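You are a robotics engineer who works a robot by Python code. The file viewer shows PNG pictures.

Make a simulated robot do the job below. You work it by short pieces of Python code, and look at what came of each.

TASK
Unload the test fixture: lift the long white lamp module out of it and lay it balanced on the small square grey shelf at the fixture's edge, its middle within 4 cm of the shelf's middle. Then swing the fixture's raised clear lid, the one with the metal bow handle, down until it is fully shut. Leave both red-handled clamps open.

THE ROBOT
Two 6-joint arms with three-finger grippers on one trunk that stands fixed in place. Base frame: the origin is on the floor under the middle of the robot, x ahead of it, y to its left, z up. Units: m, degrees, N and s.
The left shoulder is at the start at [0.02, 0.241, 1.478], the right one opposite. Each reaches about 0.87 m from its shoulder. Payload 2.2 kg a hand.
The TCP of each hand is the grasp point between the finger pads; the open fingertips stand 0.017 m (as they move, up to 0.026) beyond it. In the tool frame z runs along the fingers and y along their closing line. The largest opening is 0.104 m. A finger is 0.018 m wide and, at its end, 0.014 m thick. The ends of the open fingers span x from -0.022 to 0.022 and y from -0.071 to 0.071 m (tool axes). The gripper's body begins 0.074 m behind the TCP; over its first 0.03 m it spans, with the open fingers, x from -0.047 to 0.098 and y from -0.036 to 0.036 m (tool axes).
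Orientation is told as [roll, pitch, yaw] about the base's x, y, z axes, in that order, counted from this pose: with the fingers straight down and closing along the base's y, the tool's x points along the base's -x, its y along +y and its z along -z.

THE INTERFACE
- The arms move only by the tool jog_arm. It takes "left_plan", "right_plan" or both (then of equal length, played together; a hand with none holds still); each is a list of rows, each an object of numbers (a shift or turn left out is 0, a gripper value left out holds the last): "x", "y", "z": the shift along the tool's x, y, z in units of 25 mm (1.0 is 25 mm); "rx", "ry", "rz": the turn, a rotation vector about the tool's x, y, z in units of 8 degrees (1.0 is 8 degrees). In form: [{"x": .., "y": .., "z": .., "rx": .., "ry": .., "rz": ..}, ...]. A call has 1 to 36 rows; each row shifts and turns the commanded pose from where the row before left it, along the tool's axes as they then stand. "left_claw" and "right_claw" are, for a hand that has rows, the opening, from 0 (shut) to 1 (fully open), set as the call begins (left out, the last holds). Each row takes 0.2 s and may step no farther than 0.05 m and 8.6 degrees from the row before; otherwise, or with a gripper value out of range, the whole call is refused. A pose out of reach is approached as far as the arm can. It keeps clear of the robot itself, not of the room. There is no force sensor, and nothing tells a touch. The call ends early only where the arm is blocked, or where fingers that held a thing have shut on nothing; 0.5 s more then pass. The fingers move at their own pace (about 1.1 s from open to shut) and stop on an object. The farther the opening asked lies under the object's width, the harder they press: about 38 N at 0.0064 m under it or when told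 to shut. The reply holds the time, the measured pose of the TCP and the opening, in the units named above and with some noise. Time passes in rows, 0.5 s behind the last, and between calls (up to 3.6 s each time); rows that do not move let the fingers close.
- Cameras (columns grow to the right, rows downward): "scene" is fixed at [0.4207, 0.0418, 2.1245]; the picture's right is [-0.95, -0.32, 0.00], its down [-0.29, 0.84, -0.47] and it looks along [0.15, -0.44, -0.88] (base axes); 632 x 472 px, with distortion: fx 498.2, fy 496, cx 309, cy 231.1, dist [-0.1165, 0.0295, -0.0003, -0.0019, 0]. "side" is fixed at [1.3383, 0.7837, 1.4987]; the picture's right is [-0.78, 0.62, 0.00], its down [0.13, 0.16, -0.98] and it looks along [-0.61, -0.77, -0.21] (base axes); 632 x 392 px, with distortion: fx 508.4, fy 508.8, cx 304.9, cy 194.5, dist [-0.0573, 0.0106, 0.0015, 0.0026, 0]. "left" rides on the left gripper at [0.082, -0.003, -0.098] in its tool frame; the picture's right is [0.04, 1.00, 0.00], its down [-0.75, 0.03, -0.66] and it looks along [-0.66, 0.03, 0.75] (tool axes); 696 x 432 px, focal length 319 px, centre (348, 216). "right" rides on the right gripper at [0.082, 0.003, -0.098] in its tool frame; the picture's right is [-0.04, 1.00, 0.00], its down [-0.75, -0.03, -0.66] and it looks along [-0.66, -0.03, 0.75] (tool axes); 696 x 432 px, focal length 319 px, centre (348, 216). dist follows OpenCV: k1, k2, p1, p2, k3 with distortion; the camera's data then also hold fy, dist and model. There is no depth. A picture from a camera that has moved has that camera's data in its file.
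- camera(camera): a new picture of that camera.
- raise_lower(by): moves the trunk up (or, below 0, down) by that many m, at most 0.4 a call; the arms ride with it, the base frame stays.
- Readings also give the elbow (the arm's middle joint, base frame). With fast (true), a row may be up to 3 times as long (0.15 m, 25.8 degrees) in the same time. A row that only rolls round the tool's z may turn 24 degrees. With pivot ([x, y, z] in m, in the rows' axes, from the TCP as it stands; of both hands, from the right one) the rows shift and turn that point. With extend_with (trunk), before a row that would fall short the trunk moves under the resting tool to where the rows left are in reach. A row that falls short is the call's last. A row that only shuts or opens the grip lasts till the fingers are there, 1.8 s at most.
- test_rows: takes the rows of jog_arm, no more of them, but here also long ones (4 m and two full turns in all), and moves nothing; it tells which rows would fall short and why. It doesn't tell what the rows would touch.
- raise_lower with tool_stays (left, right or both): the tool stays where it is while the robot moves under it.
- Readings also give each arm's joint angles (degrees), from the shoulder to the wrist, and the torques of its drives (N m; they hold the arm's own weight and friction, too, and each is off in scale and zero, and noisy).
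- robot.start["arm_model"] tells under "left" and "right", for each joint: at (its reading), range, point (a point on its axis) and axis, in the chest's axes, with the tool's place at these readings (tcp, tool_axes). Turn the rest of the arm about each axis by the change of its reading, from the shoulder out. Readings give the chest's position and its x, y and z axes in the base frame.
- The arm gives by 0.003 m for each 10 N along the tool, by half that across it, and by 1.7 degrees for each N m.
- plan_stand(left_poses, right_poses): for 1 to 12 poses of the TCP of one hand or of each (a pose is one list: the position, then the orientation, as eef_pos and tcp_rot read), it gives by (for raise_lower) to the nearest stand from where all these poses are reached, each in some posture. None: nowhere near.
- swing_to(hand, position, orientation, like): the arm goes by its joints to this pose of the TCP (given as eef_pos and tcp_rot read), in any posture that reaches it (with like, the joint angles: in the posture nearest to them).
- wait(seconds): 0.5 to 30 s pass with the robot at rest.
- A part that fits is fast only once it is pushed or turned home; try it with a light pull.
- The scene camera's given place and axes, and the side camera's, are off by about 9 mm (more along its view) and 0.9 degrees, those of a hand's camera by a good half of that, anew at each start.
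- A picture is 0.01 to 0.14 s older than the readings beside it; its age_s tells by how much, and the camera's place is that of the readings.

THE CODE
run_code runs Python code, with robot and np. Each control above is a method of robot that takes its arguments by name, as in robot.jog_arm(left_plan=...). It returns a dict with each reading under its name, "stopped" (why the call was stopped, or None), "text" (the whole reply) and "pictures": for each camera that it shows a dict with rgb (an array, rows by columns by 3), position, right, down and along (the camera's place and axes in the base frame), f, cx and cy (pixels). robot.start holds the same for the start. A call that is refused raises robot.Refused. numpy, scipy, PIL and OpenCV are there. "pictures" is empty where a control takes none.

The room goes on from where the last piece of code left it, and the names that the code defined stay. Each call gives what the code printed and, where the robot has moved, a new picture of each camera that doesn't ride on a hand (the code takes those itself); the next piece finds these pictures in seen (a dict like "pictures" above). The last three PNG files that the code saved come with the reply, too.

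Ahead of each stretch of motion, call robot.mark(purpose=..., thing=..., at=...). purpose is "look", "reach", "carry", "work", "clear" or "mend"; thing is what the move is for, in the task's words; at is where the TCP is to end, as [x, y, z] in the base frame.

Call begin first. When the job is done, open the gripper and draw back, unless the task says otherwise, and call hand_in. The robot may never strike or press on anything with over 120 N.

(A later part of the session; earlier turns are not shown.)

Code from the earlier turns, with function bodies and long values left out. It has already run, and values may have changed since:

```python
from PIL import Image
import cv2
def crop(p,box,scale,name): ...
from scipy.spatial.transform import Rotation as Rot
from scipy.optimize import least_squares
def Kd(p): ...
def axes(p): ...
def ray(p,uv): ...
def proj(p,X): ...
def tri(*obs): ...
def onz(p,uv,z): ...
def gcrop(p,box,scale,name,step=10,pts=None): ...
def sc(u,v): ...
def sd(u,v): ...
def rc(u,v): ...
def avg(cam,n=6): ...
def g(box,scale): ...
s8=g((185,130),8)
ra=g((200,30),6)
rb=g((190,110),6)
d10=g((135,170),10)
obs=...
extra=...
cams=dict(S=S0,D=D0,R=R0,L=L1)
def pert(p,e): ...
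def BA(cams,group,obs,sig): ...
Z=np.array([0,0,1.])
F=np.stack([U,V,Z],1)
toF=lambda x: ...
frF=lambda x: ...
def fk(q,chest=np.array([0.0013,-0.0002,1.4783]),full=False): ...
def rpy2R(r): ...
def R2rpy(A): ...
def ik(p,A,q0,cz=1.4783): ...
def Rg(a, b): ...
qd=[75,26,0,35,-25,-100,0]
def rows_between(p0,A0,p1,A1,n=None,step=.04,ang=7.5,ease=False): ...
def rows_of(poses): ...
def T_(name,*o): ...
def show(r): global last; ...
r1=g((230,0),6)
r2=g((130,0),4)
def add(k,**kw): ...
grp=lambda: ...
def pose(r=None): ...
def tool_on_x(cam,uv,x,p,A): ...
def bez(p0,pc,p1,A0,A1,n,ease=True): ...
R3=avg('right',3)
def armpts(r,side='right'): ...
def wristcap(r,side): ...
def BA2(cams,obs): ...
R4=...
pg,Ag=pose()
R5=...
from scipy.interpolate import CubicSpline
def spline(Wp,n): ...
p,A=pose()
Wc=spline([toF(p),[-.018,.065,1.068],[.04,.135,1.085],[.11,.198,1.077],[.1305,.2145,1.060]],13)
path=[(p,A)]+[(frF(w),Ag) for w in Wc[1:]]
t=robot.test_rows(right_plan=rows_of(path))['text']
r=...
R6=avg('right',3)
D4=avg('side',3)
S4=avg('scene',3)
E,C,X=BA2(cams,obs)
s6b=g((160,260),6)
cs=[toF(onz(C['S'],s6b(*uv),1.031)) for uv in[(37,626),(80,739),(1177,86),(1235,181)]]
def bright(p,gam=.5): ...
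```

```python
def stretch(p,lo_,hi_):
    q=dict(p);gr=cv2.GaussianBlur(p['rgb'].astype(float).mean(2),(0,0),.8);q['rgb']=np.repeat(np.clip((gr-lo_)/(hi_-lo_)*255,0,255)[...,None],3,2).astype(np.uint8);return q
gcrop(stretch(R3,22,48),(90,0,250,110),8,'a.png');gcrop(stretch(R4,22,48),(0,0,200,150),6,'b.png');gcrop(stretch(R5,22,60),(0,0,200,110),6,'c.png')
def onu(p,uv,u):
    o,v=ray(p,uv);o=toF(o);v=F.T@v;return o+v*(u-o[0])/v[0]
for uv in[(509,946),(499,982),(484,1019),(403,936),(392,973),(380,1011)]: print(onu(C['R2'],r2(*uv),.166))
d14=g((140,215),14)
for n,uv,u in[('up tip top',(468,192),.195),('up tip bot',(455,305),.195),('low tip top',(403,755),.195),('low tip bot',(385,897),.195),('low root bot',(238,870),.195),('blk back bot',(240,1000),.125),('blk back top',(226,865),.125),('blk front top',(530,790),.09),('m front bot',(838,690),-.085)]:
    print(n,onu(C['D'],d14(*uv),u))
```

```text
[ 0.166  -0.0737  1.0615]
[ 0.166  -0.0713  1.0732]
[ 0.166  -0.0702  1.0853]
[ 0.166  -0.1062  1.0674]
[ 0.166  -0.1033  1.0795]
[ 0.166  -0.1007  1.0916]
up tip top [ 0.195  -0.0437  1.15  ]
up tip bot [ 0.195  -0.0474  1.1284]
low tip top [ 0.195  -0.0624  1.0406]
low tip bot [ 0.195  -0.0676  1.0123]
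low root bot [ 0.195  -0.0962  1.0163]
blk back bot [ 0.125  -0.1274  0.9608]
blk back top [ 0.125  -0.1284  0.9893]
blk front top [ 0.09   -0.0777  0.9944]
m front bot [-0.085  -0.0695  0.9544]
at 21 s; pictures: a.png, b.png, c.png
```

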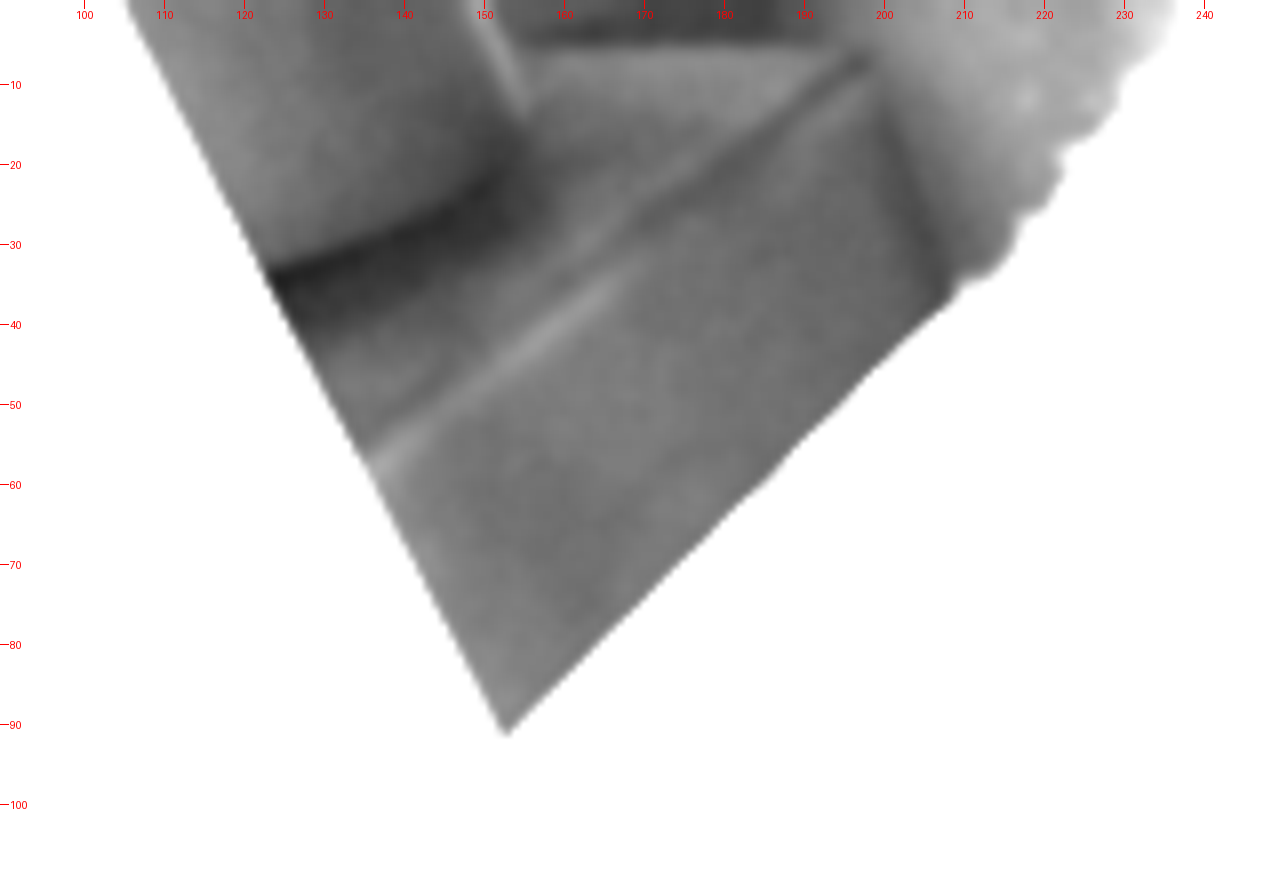

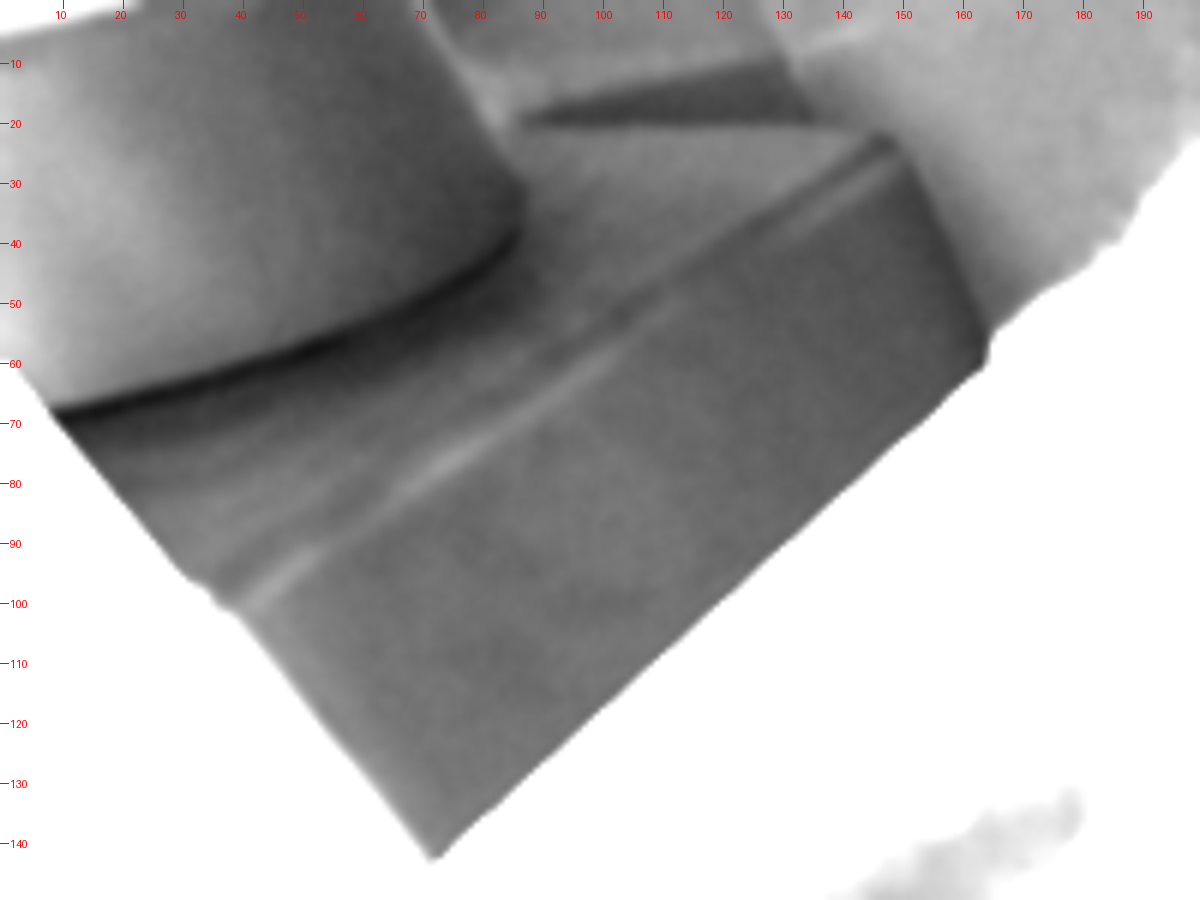

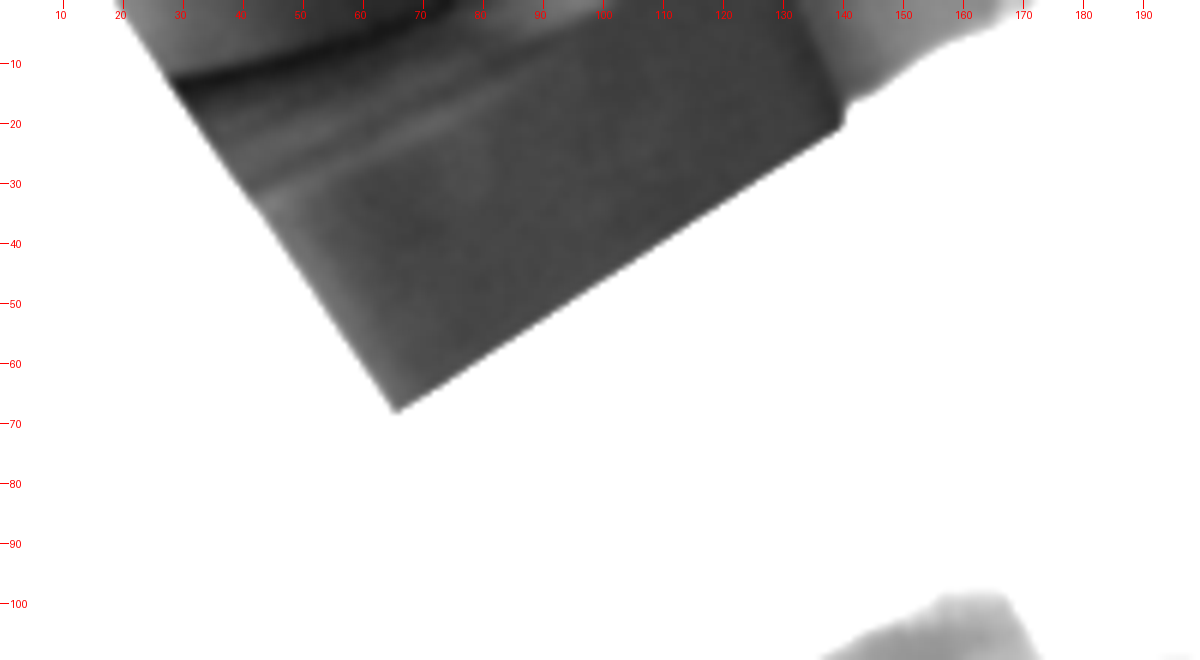

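```python
h3=g((90,0),8);h4=g((0,0),6)
print('cheek foot',toF(onz(C['R3'],h3(862,48),.9565)),toF(onz(C['R4'],h4(885,130),.9565)),toF(onz(C['R3'],h3(952,298),.9565)),toF(onz(C['R4'],h4(988,362),.9565)),toF(onz(C['R5'],h4(843,122),.9565)))
ed=[('R4',h4(*uv)) for uv in[(55,412),(150,395),(250,368),(350,333),(430,296),(490,256),(522,220),(525,190)]]+[('R3',h3(*uv)) for uv in[(262,268),(350,245),(420,218),(480,183),(520,140)]]+[('R5',h4(*uv)) for uv in[(175,76),(280,55),(380,22)]]
for u in(-.085,-.083,-.081,-.079):
    Q=np.array([onu(C[c],uv,u)[1:] for c,uv in ed])
    o=least_squares(lambda x:np.linalg.norm(Q-x[:2],axis=1)-x[2],[-.1,.99,.015]);
    o2=least_squares(lambda x:np.linalg.norm(Q[:8]-x[:2],axis=1)-x[2],[-.1,.99,.015]);print(u,o.x,np.abs(o.fun).max(),o2.x,np.abs(o2.fun).max())
# handle bar centre line: rays seen along U
def line2(c,uv):
    o,v=ray(C[c],uv);o=toF(o);v=F.T@v;n=np.array([-v[2],v[1]]);n/=np.linalg.norm(n);return n,n@o[1:]
Ls=[line2('R2',rc(0,532)),line2('R2',rc(120,585)),line2('R1',r1(135,20)),line2('R1',r1(212,290)),line2('S',s8(830,258)),line2('R',rb(520,712)),line2('D',d10(560,240))]
N=np.array([l[0] for l in Ls]);b=np.array([l[1] for l in Ls]);B=np.linalg.lstsq(N,b,rcond=None)[0];print('bar',B,N@B-b)
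```

```text
cheek foot [-0.0859 -0.0699  0.9565] [-0.0861 -0.0701  0.9565] [-0.0733 -0.0696  0.9565] [-0.0731 -0.0702  0.9565] [-0.0736 -0.0702  0.9565]
-0.085 [-0.101   0.9746  0.0165] 0.0048788659724822 [-0.1028  0.9756  0.0186] 0.0003072034586415577
-0.083 [-0.0965  0.9711  0.0099] 0.00683504877452587 [-0.1092  0.9701  0.0197] 0.00032454930965144027
-0.081 [-0.1025  0.9656  0.0109] 0.0063524045553954986 [131.2739  17.9777 132.4694] 0.0046733237107901004
-0.079 [116.6893  15.7366 117.7252] 0.014421755978901274 [200.9341  26.9946 202.7171] 0.004910125183329228
bar [-0.0733  1.1907] [-0.0007  0.0004 -0.0004 -0.0009  0.0007  0.0002  0.0006]
at 21 s; pictures: none, as the robot has not moved
```

```python
for u in(-.086,-.087,-.088,-.089,-.090,-.091,-.092):
    Q=np.array([onu(C[c],uv,u)[1:] for c,uv in ed])
    o=least_squares(lambda x:np.linalg.norm(Q-x[:2],axis=1)-x[2],[-.1,.99,.015]);
    o2=least_squares(lambda x:np.linalg.norm(Q[:8]-x[:2],axis=1)-x[2],[-.1,.99,.015]);print(u,o.x,np.abs(o.fun).max().round(4),o2.x)
p,A=pose();pP=frF([.1315,.215,1.0472])
robot.mark(purpose='carry',thing='long white lamp module',at=list(map(float,pP)))
r=robot.jog_arm(right_plan=rows_between(p,A,pP,Ag,n=3,ease=True));show(r)
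R7=avg('right',2)
Image.fromarray(R7['rgb']).resize((1392,864),Image.LANCZOS).save('a.png')
D5=avg('side',3);gcrop(D5,(200,200,340,330),7,'b.png')
```

```text
-0.086 [-0.0988  0.9775  0.017 ] 0.0037 [-0.0995  0.9784  0.0181]
-0.087 [-0.0961  0.9806  0.0171] 0.0026 [-0.0963  0.9812  0.0176]
-0.088 [-0.0933  0.9839  0.0171] 0.0014 [-0.0931  0.984   0.0171]
-0.089 [-0.0904  0.9871  0.017 ] 0.0008 [-0.0898  0.9868  0.0165]
-0.09 [-0.0877  0.9904  0.0171] 0.0021 [-0.0866  0.9896  0.016 ]
-0.091 [-0.0855  0.9938  0.0176] 0.0035 [292.4181  38.8771 294.9319]
-0.092 [-0.085   0.9971  0.0196] 0.0047 [-0.0801  0.9952  0.015 ]
stopped None t 21.4 F [0.1319 0.2157 1.0489] rot [-5.0, -6.3, 46.4] z_F [ 0.1102 -0.086  -0.9902] w 0.05
 q [42.5, 2.9, 0.0, 74.0, 3.5, -108.1, -46.6] tq [20.73, 0.45, -0.31, 10.18, 0.14, 0.3, 0.06] chest [0.0014, 0.0004, 1.3802]
at 21 s; pictures: scene, side, a.png, b.png
```

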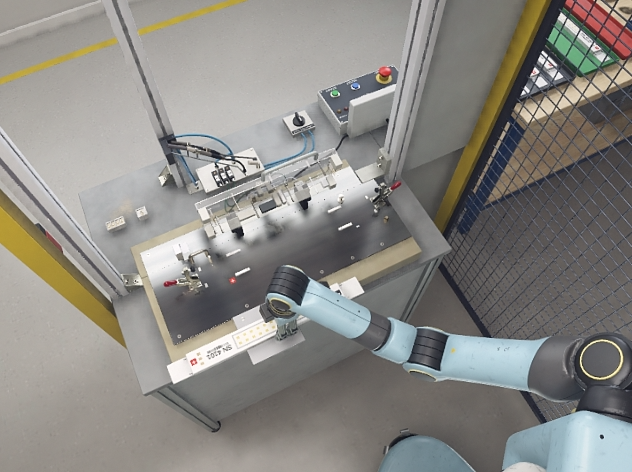

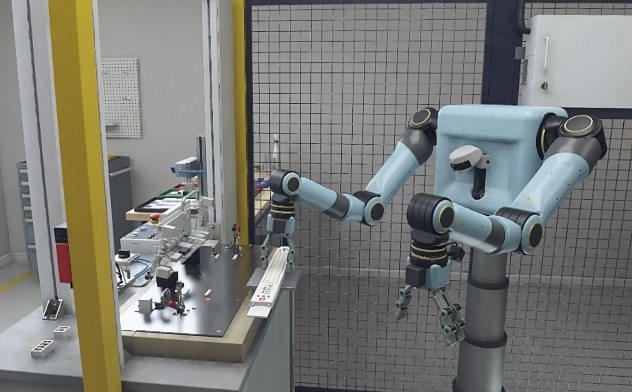

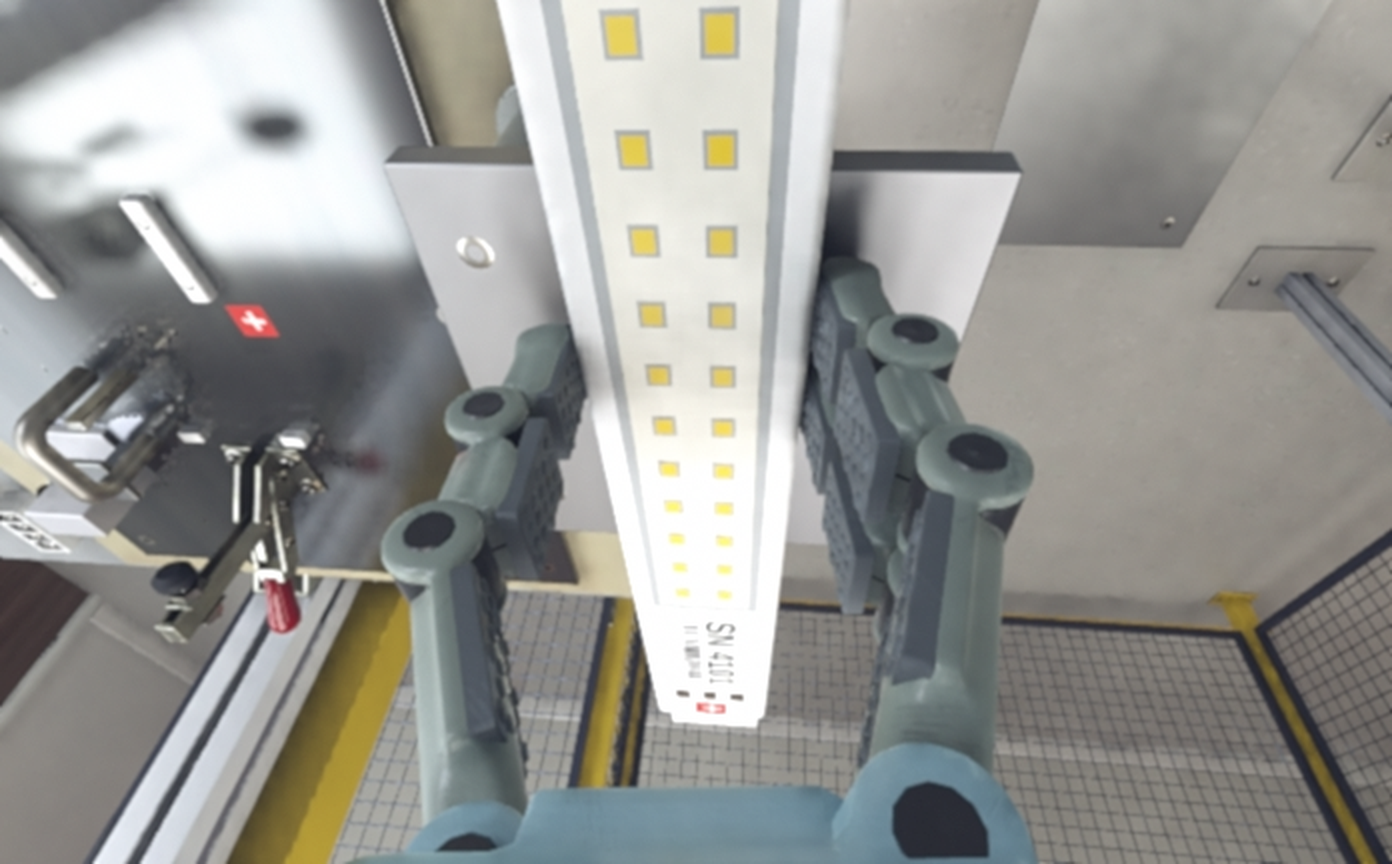

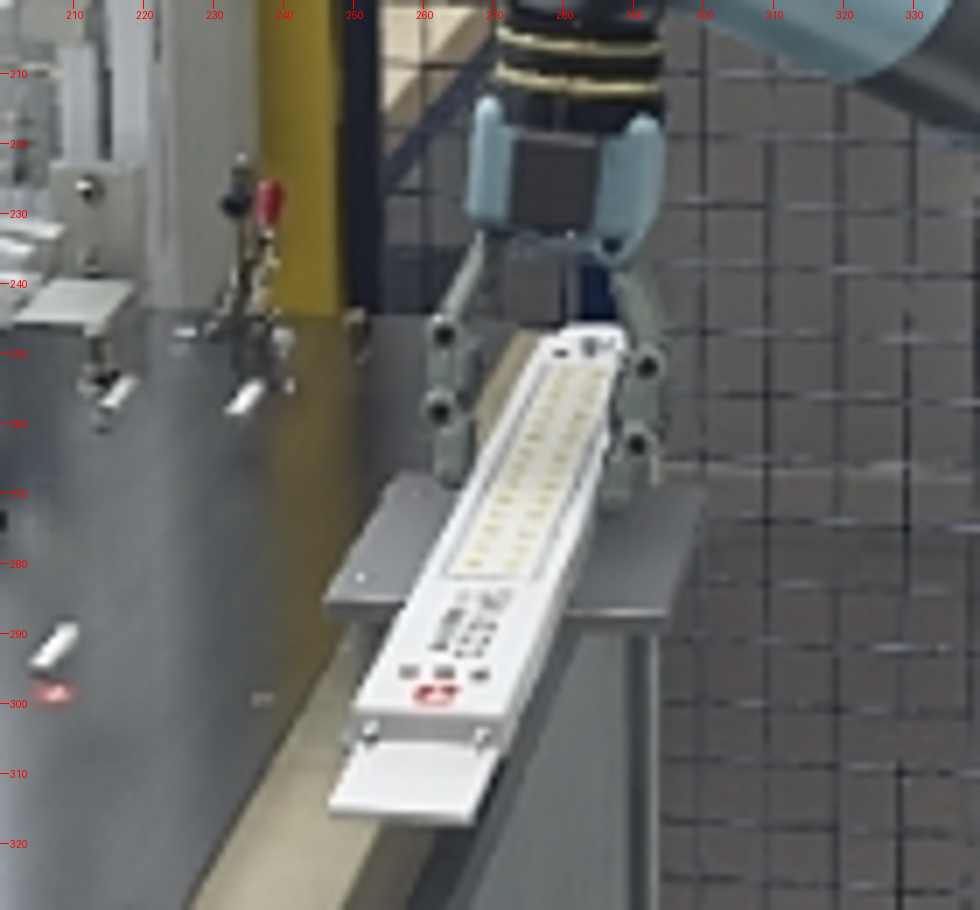

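```python
p,A=pose()
p1=p-Z*.001
AL=Rg(27,0);bar=frF([-.052,B[0],B[1]]);pL=bar-AL[:,2]*.015;pPre=pL-AL[:,2]*.035
f1=toF(p1)
Wc=spline([f1,f1+[-.002,-.002,.04],[.085,.135,1.165],[0,.02,1.232],toF(pPre)],15)
rv=Rot.from_matrix(A.T@AL).as_rotvec()
d=np.r_[0,np.cumsum(np.linalg.norm(np.diff(Wc,axis=0),axis=1))];ts=np.clip((d-.018)/.22,0,1);ts=1-(1-ts)**1.6
path=[(frF(w),A@Rot.from_rotvec(rv*t).as_matrix()) for w,t in zip(Wc,ts)]
print(Wc[:5],[ik(*x,qd,1.38)[0][5] for x in path])
t=robot.test_rows(right_plan=rows_of([(p,A)]+path+[(pL,AL)]))['text'];print(t)
if 'every row' in t:
    robot.mark(purpose='clear',thing='long white lamp module',at=list(map(float,p1)))
    r=robot.jog_arm(right_plan=rows_of([(p,A),(p1,A)])+[{}],right_claw=.66);show(r)
    if r['right_grip_width']>.062:
        robot.mark(purpose='reach',thing='metal bow handle of the clear lid',at=list(map(float,pL)))
        r=robot.jog_arm(right_plan=rows_of(path));show(r)
    R8=avg('right',3)
    Image.fromarray(R8['rgb']).resize((1392,864),Image.LANCZOS).save('a.png')
    D6=avg('side',3);gcrop(D6,(140,120,320,330),5,'b.png')
    S6=avg('scene',3);gcrop(S6,(160,260,390,390),6,'c.png')
```

```text
[[0.1319 0.2157 1.0479]
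 [0.1317 0.216  1.0601]
 [0.1309 0.2153 1.0784]
 [0.1275 0.2096 1.0997]
 [0.1196 0.1952 1.1208]] [np.float64(-107.9), np.float64(-109.5), np.float64(-111.4), np.float64(-112.9), np.float64(-113.3), np.float64(-112.5), np.float64(-110.9), np.float64(-109.3), np.float64(-108.0), np.float64(-107.0), np.float64(-105.4), np.float64(-102.8), np.float64(-99.7), np.float64(-96.3), np.float64(-93.2), np.float64(-90.9)]
every row is in reach
stopped None t 22.0 F [0.1312 0.2158 1.0484] rot [-5.0, -6.1, 46.3] z_F [ 0.1066 -0.0862 -0.9906] w 0.0681
 q [42.4, 2.9, 0.0, 74.0, 3.5, -108.1, -46.6] tq [19.52, 0.46, -0.36, 10.8, 0.12, 0.16, 0.01] chest [0.0012, 0.0004, 1.3802]
stopped None t 25.5 F [-0.0516 -0.0502  1.2357] rot [-26.8, 0.0, 45.7] z_F [-0.0007 -0.4509 -0.8926] w 0.0681
 q [71.6, 27.0, 0.0, 43.5, -0.7, -91.4, -69.7] tq [21.75, 2.62, -0.37, 11.16, -0.27, 0.55, 0.06] chest [0.0013, 0.0006, 1.3802]
at 26 s; pictures: scene, side, a.png, b.png, c.png
```

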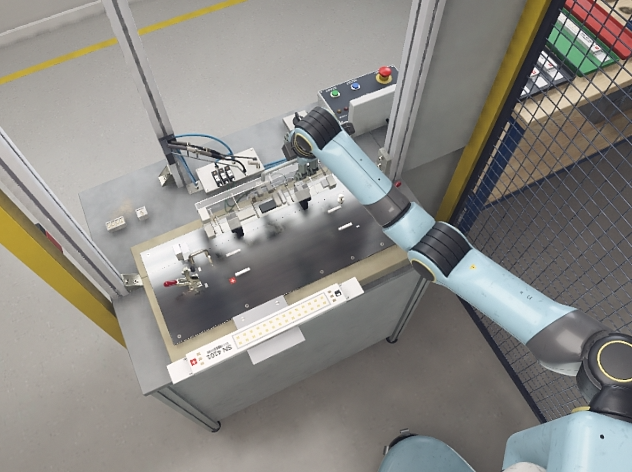

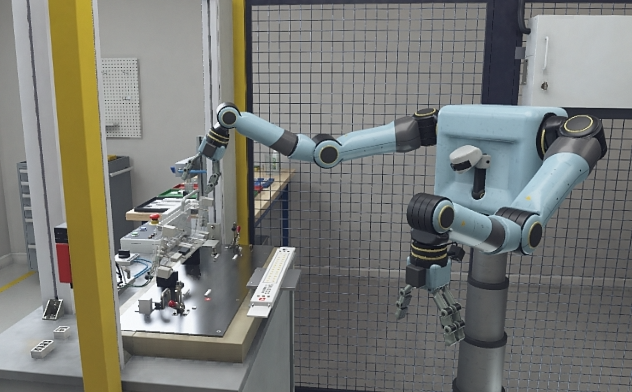

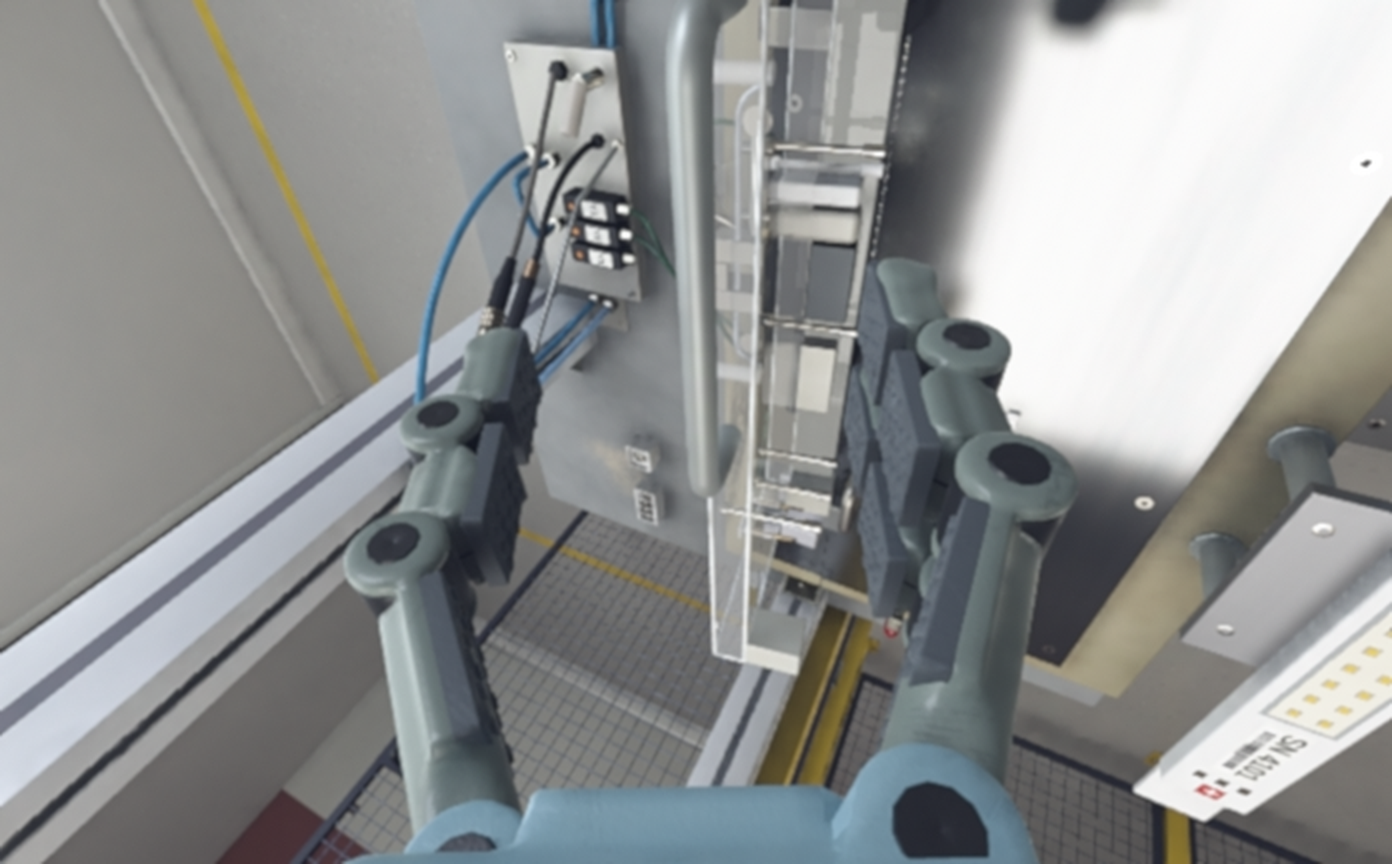

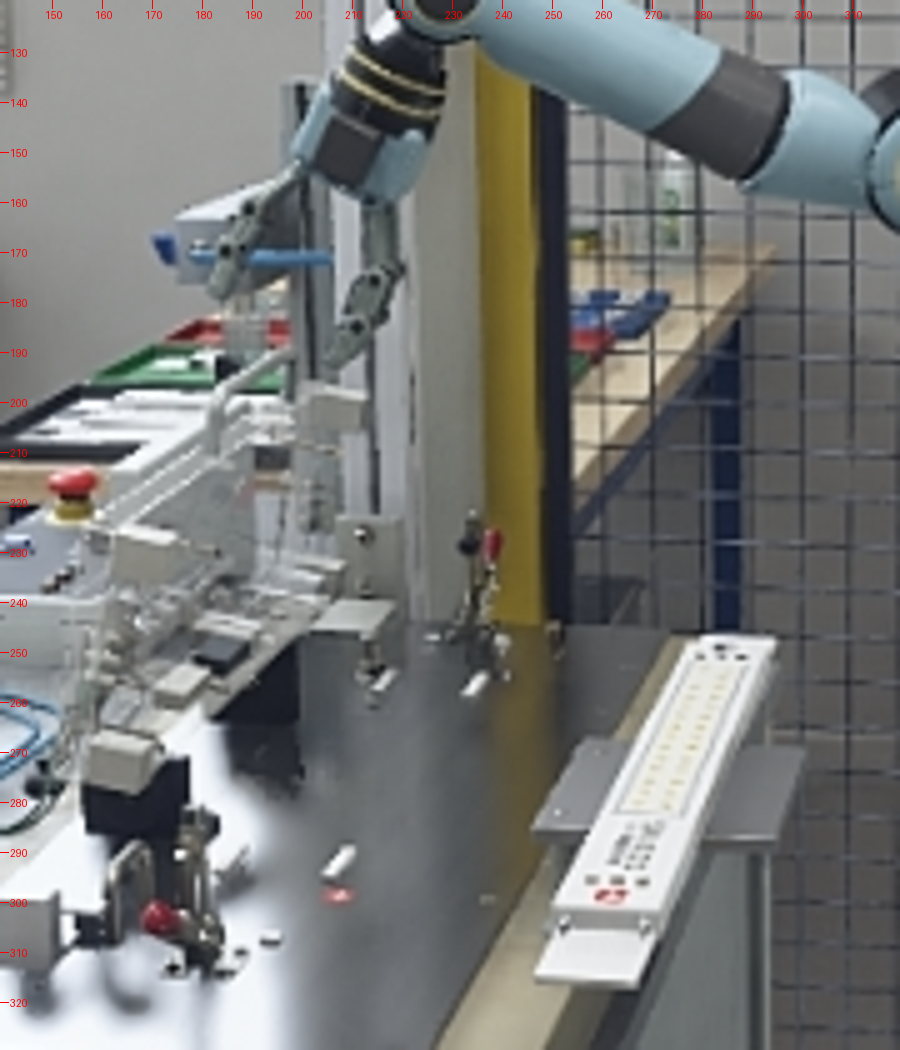

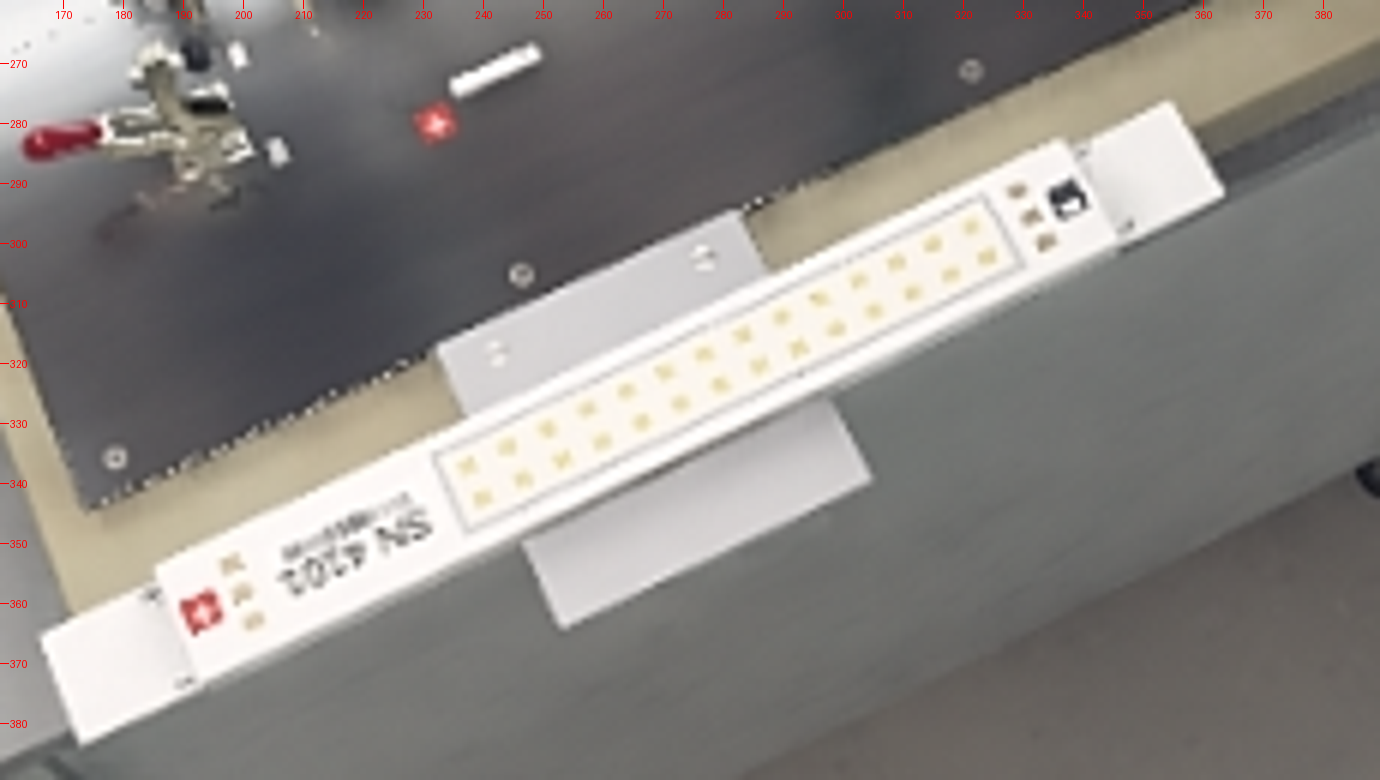

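```python
C['R8']=pert(R8,E['R'])
Ls+= [line2('R8',rc(691,120)),line2('R8',rc(702,420))]
N=np.array([l[0] for l in Ls]);b=np.array([l[1] for l in Ls]);B=np.linalg.lstsq(N,b,rcond=None)[0];print('bar',B,N@B-b)
p,A=pose();bar=frF([-.052,B[0],B[1]]);pL=bar-AL[:,2]*.014
robot.mark(purpose='reach',thing='metal bow handle of the clear lid',at=list(map(float,pL)))
r=robot.jog_arm(right_plan=rows_between(p,A,pL,AL,n=4,ease=True),right_claw=.3);show(r);print(toF(pL))
R9=avg('right',1)
Image.fromarray(R9['rgb']).resize((1392,864),Image.LANCZOS).save('a.png')
if r['stopped'] is None:
    r=robot.jog_arm(right_plan=[{}],right_claw=0.);show(r)
R10=avg('right',3)
Image.fromarray(R10['rgb']).resize((1392,864),Image.LANCZOS).save('b.png')
D7=avg('side',3);gcrop(D7,(140,150,260,300),7,'c.png')
```

```text
bar [-0.073   1.1908] [-0.0008  0.0003 -0.0002 -0.0008  0.0008  0.0003  0.0007 -0.0006  0.0001]
stopped None t 26.7 F [-0.0531 -0.067   1.2018] rot [-27.2, -0.1, 45.6] z_F [ 0.0001 -0.4571 -0.8894] w 0.0315
 q [72.7, 27.0, 0.0, 35.1, -1.1, -83.5, -69.8] tq [22.45, 3.34, -0.36, 11.39, -0.11, 0.6, 0.07] chest [0.0014, 0.0004, 1.3802]
[-0.052  -0.0667  1.2033]
stopped None t 27.4 F [-0.0533 -0.0667  1.2017] rot [-27.0, -0.1, 45.4] z_F [-0.0015 -0.454  -0.891 ] w 0.008
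 q [72.8, 26.9, 0.0, 34.6, -1.2, -83.3, -69.7] tq [24.03, 3.68, -0.35, 12.98, -0.34, 1.47, 0.0] chest [0.001, 0.0005, 1.3802]
at 27 s; pictures: scene, side, a.png, b.png, c.png
```

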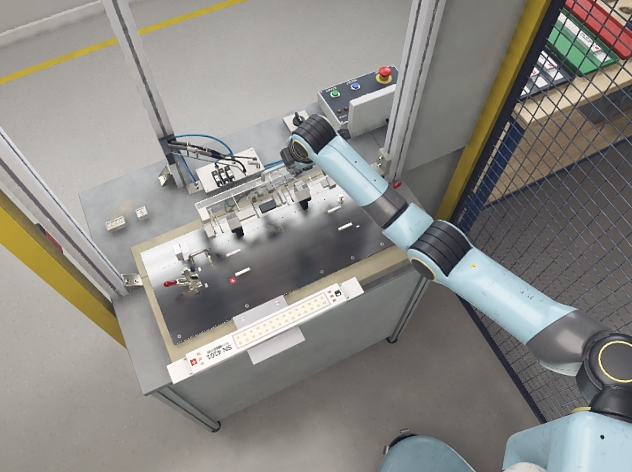

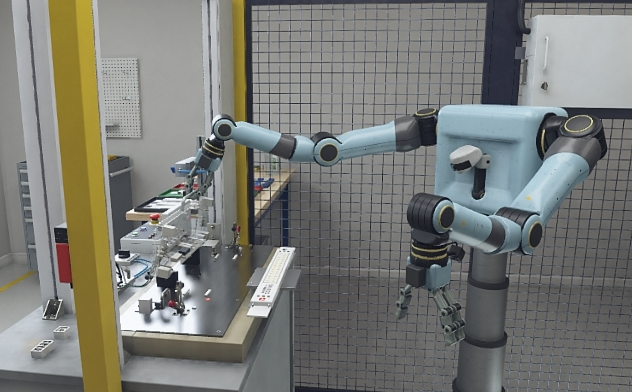

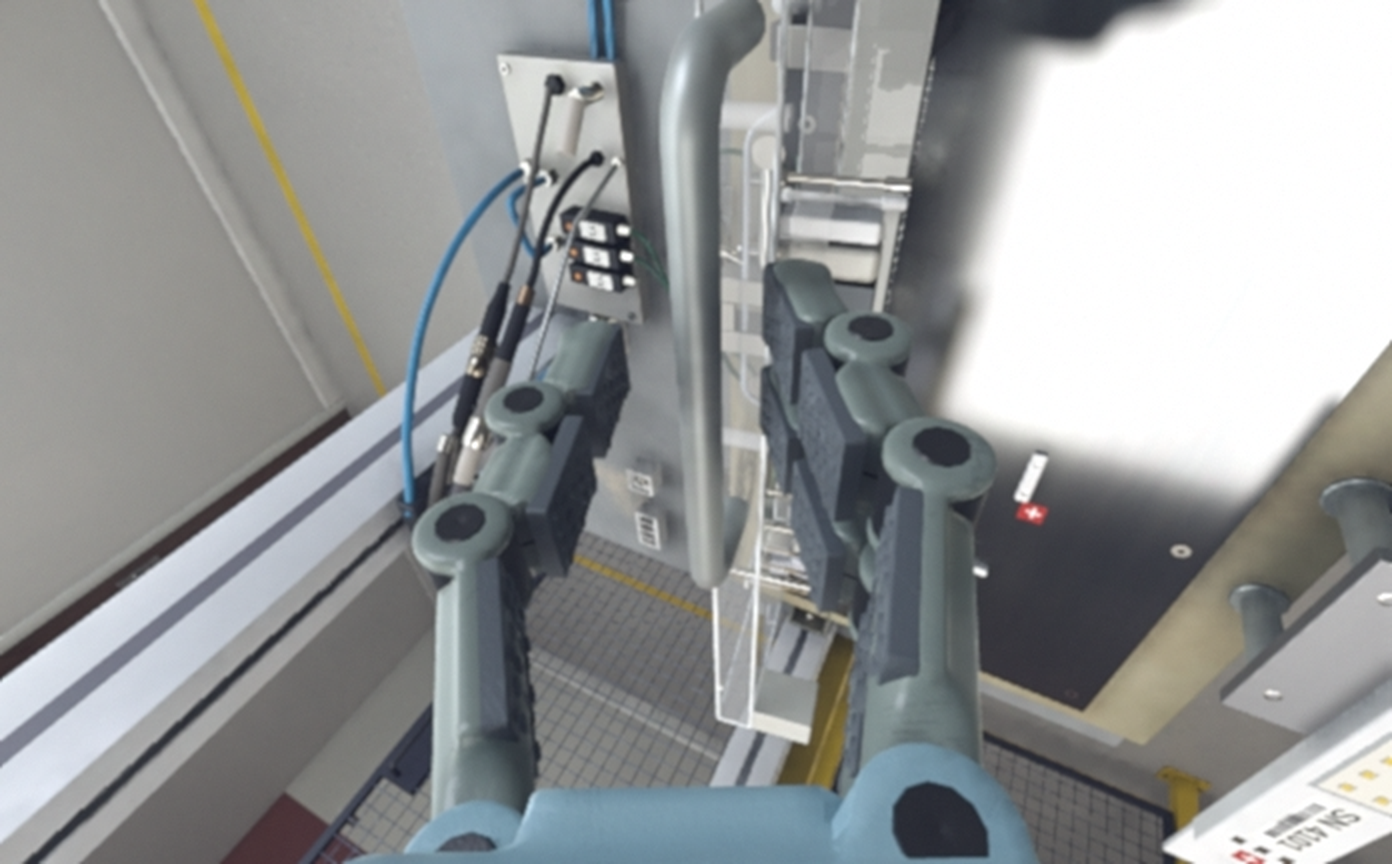

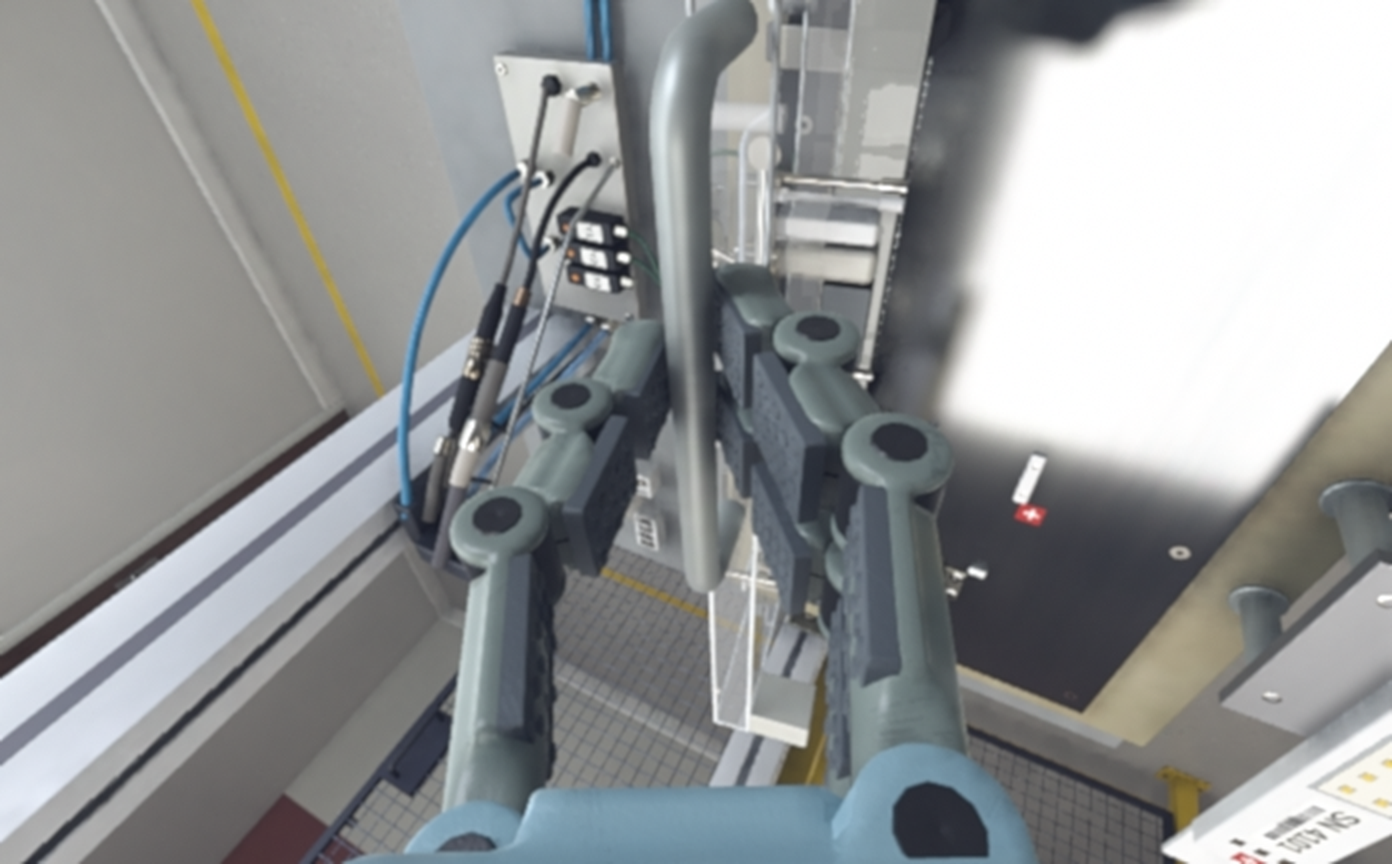

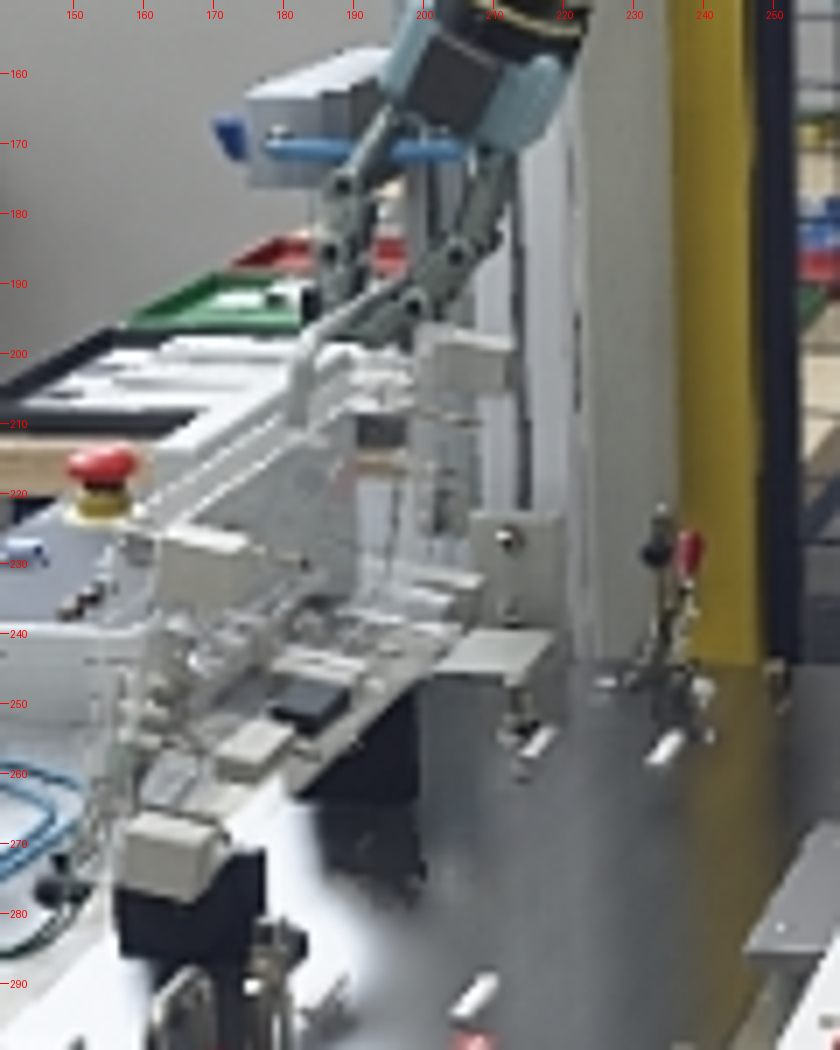

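```python
H=np.array([-.095,.982]);rad=np.linalg.norm(B-H);th0=np.degrees(np.arctan2(*(B-H)[::-1]));print(rad,th0)
p,A=pose();pL0,AL0=p,A
def arc(th,H=H,rad=rad):
    b=H+rad*np.array([np.cos(np.radians(th)),np.sin(np.radians(th))]);return pL0+F@np.r_[0,b-B]
ts=np.linspace(0,1,15);ts=.45*ts+.55*ts*ts*(3-2*ts)
path=[(arc(th0+(20-th0)*t),A) for t in ts]
t=robot.test_rows(right_plan=rows_of(path+[(arc(x),A) for x in(14,8,2)]))['text'];print(t)
if 'every row' in t:
    robot.mark(purpose='work',thing='clear lid with the metal bow handle',at=list(map(float,arc(4))))
    r=robot.jog_arm(right_plan=rows_of(path));show(r);print(toF(path[-1][0]))
    R11=avg('right',3)
    Image.fromarray(R11['rgb']).resize((1392,864),Image.LANCZOS).save('a.png')
    D8=avg('side',3);gcrop(D8,(140,190,310,330),7,'b.png')
    S8=avg('scene',3);gcrop(S8,(160,170,400,320),6,'c.png')
```

```text
0.20994711442617828 83.99835164381659
every row is in reach
stopped None t 30.7 F [-0.0514  0.1035  1.061 ] rot [-27.7, -0.7, 45.3] z_F [ 0.0069 -0.4649 -0.8853] w 0.0057
 q [27.6, 26.2, 0.0, 92.0, 7.5, -97.8, -50.3] tq [15.03, 9.39, -0.4, 11.89, -0.72, -2.32, -0.26] chest [0.0058, -0.0003, 1.3804]
[-0.0533  0.1086  1.0647]
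at 31 s; pictures: scene, side, a.png, b.png, c.png
```

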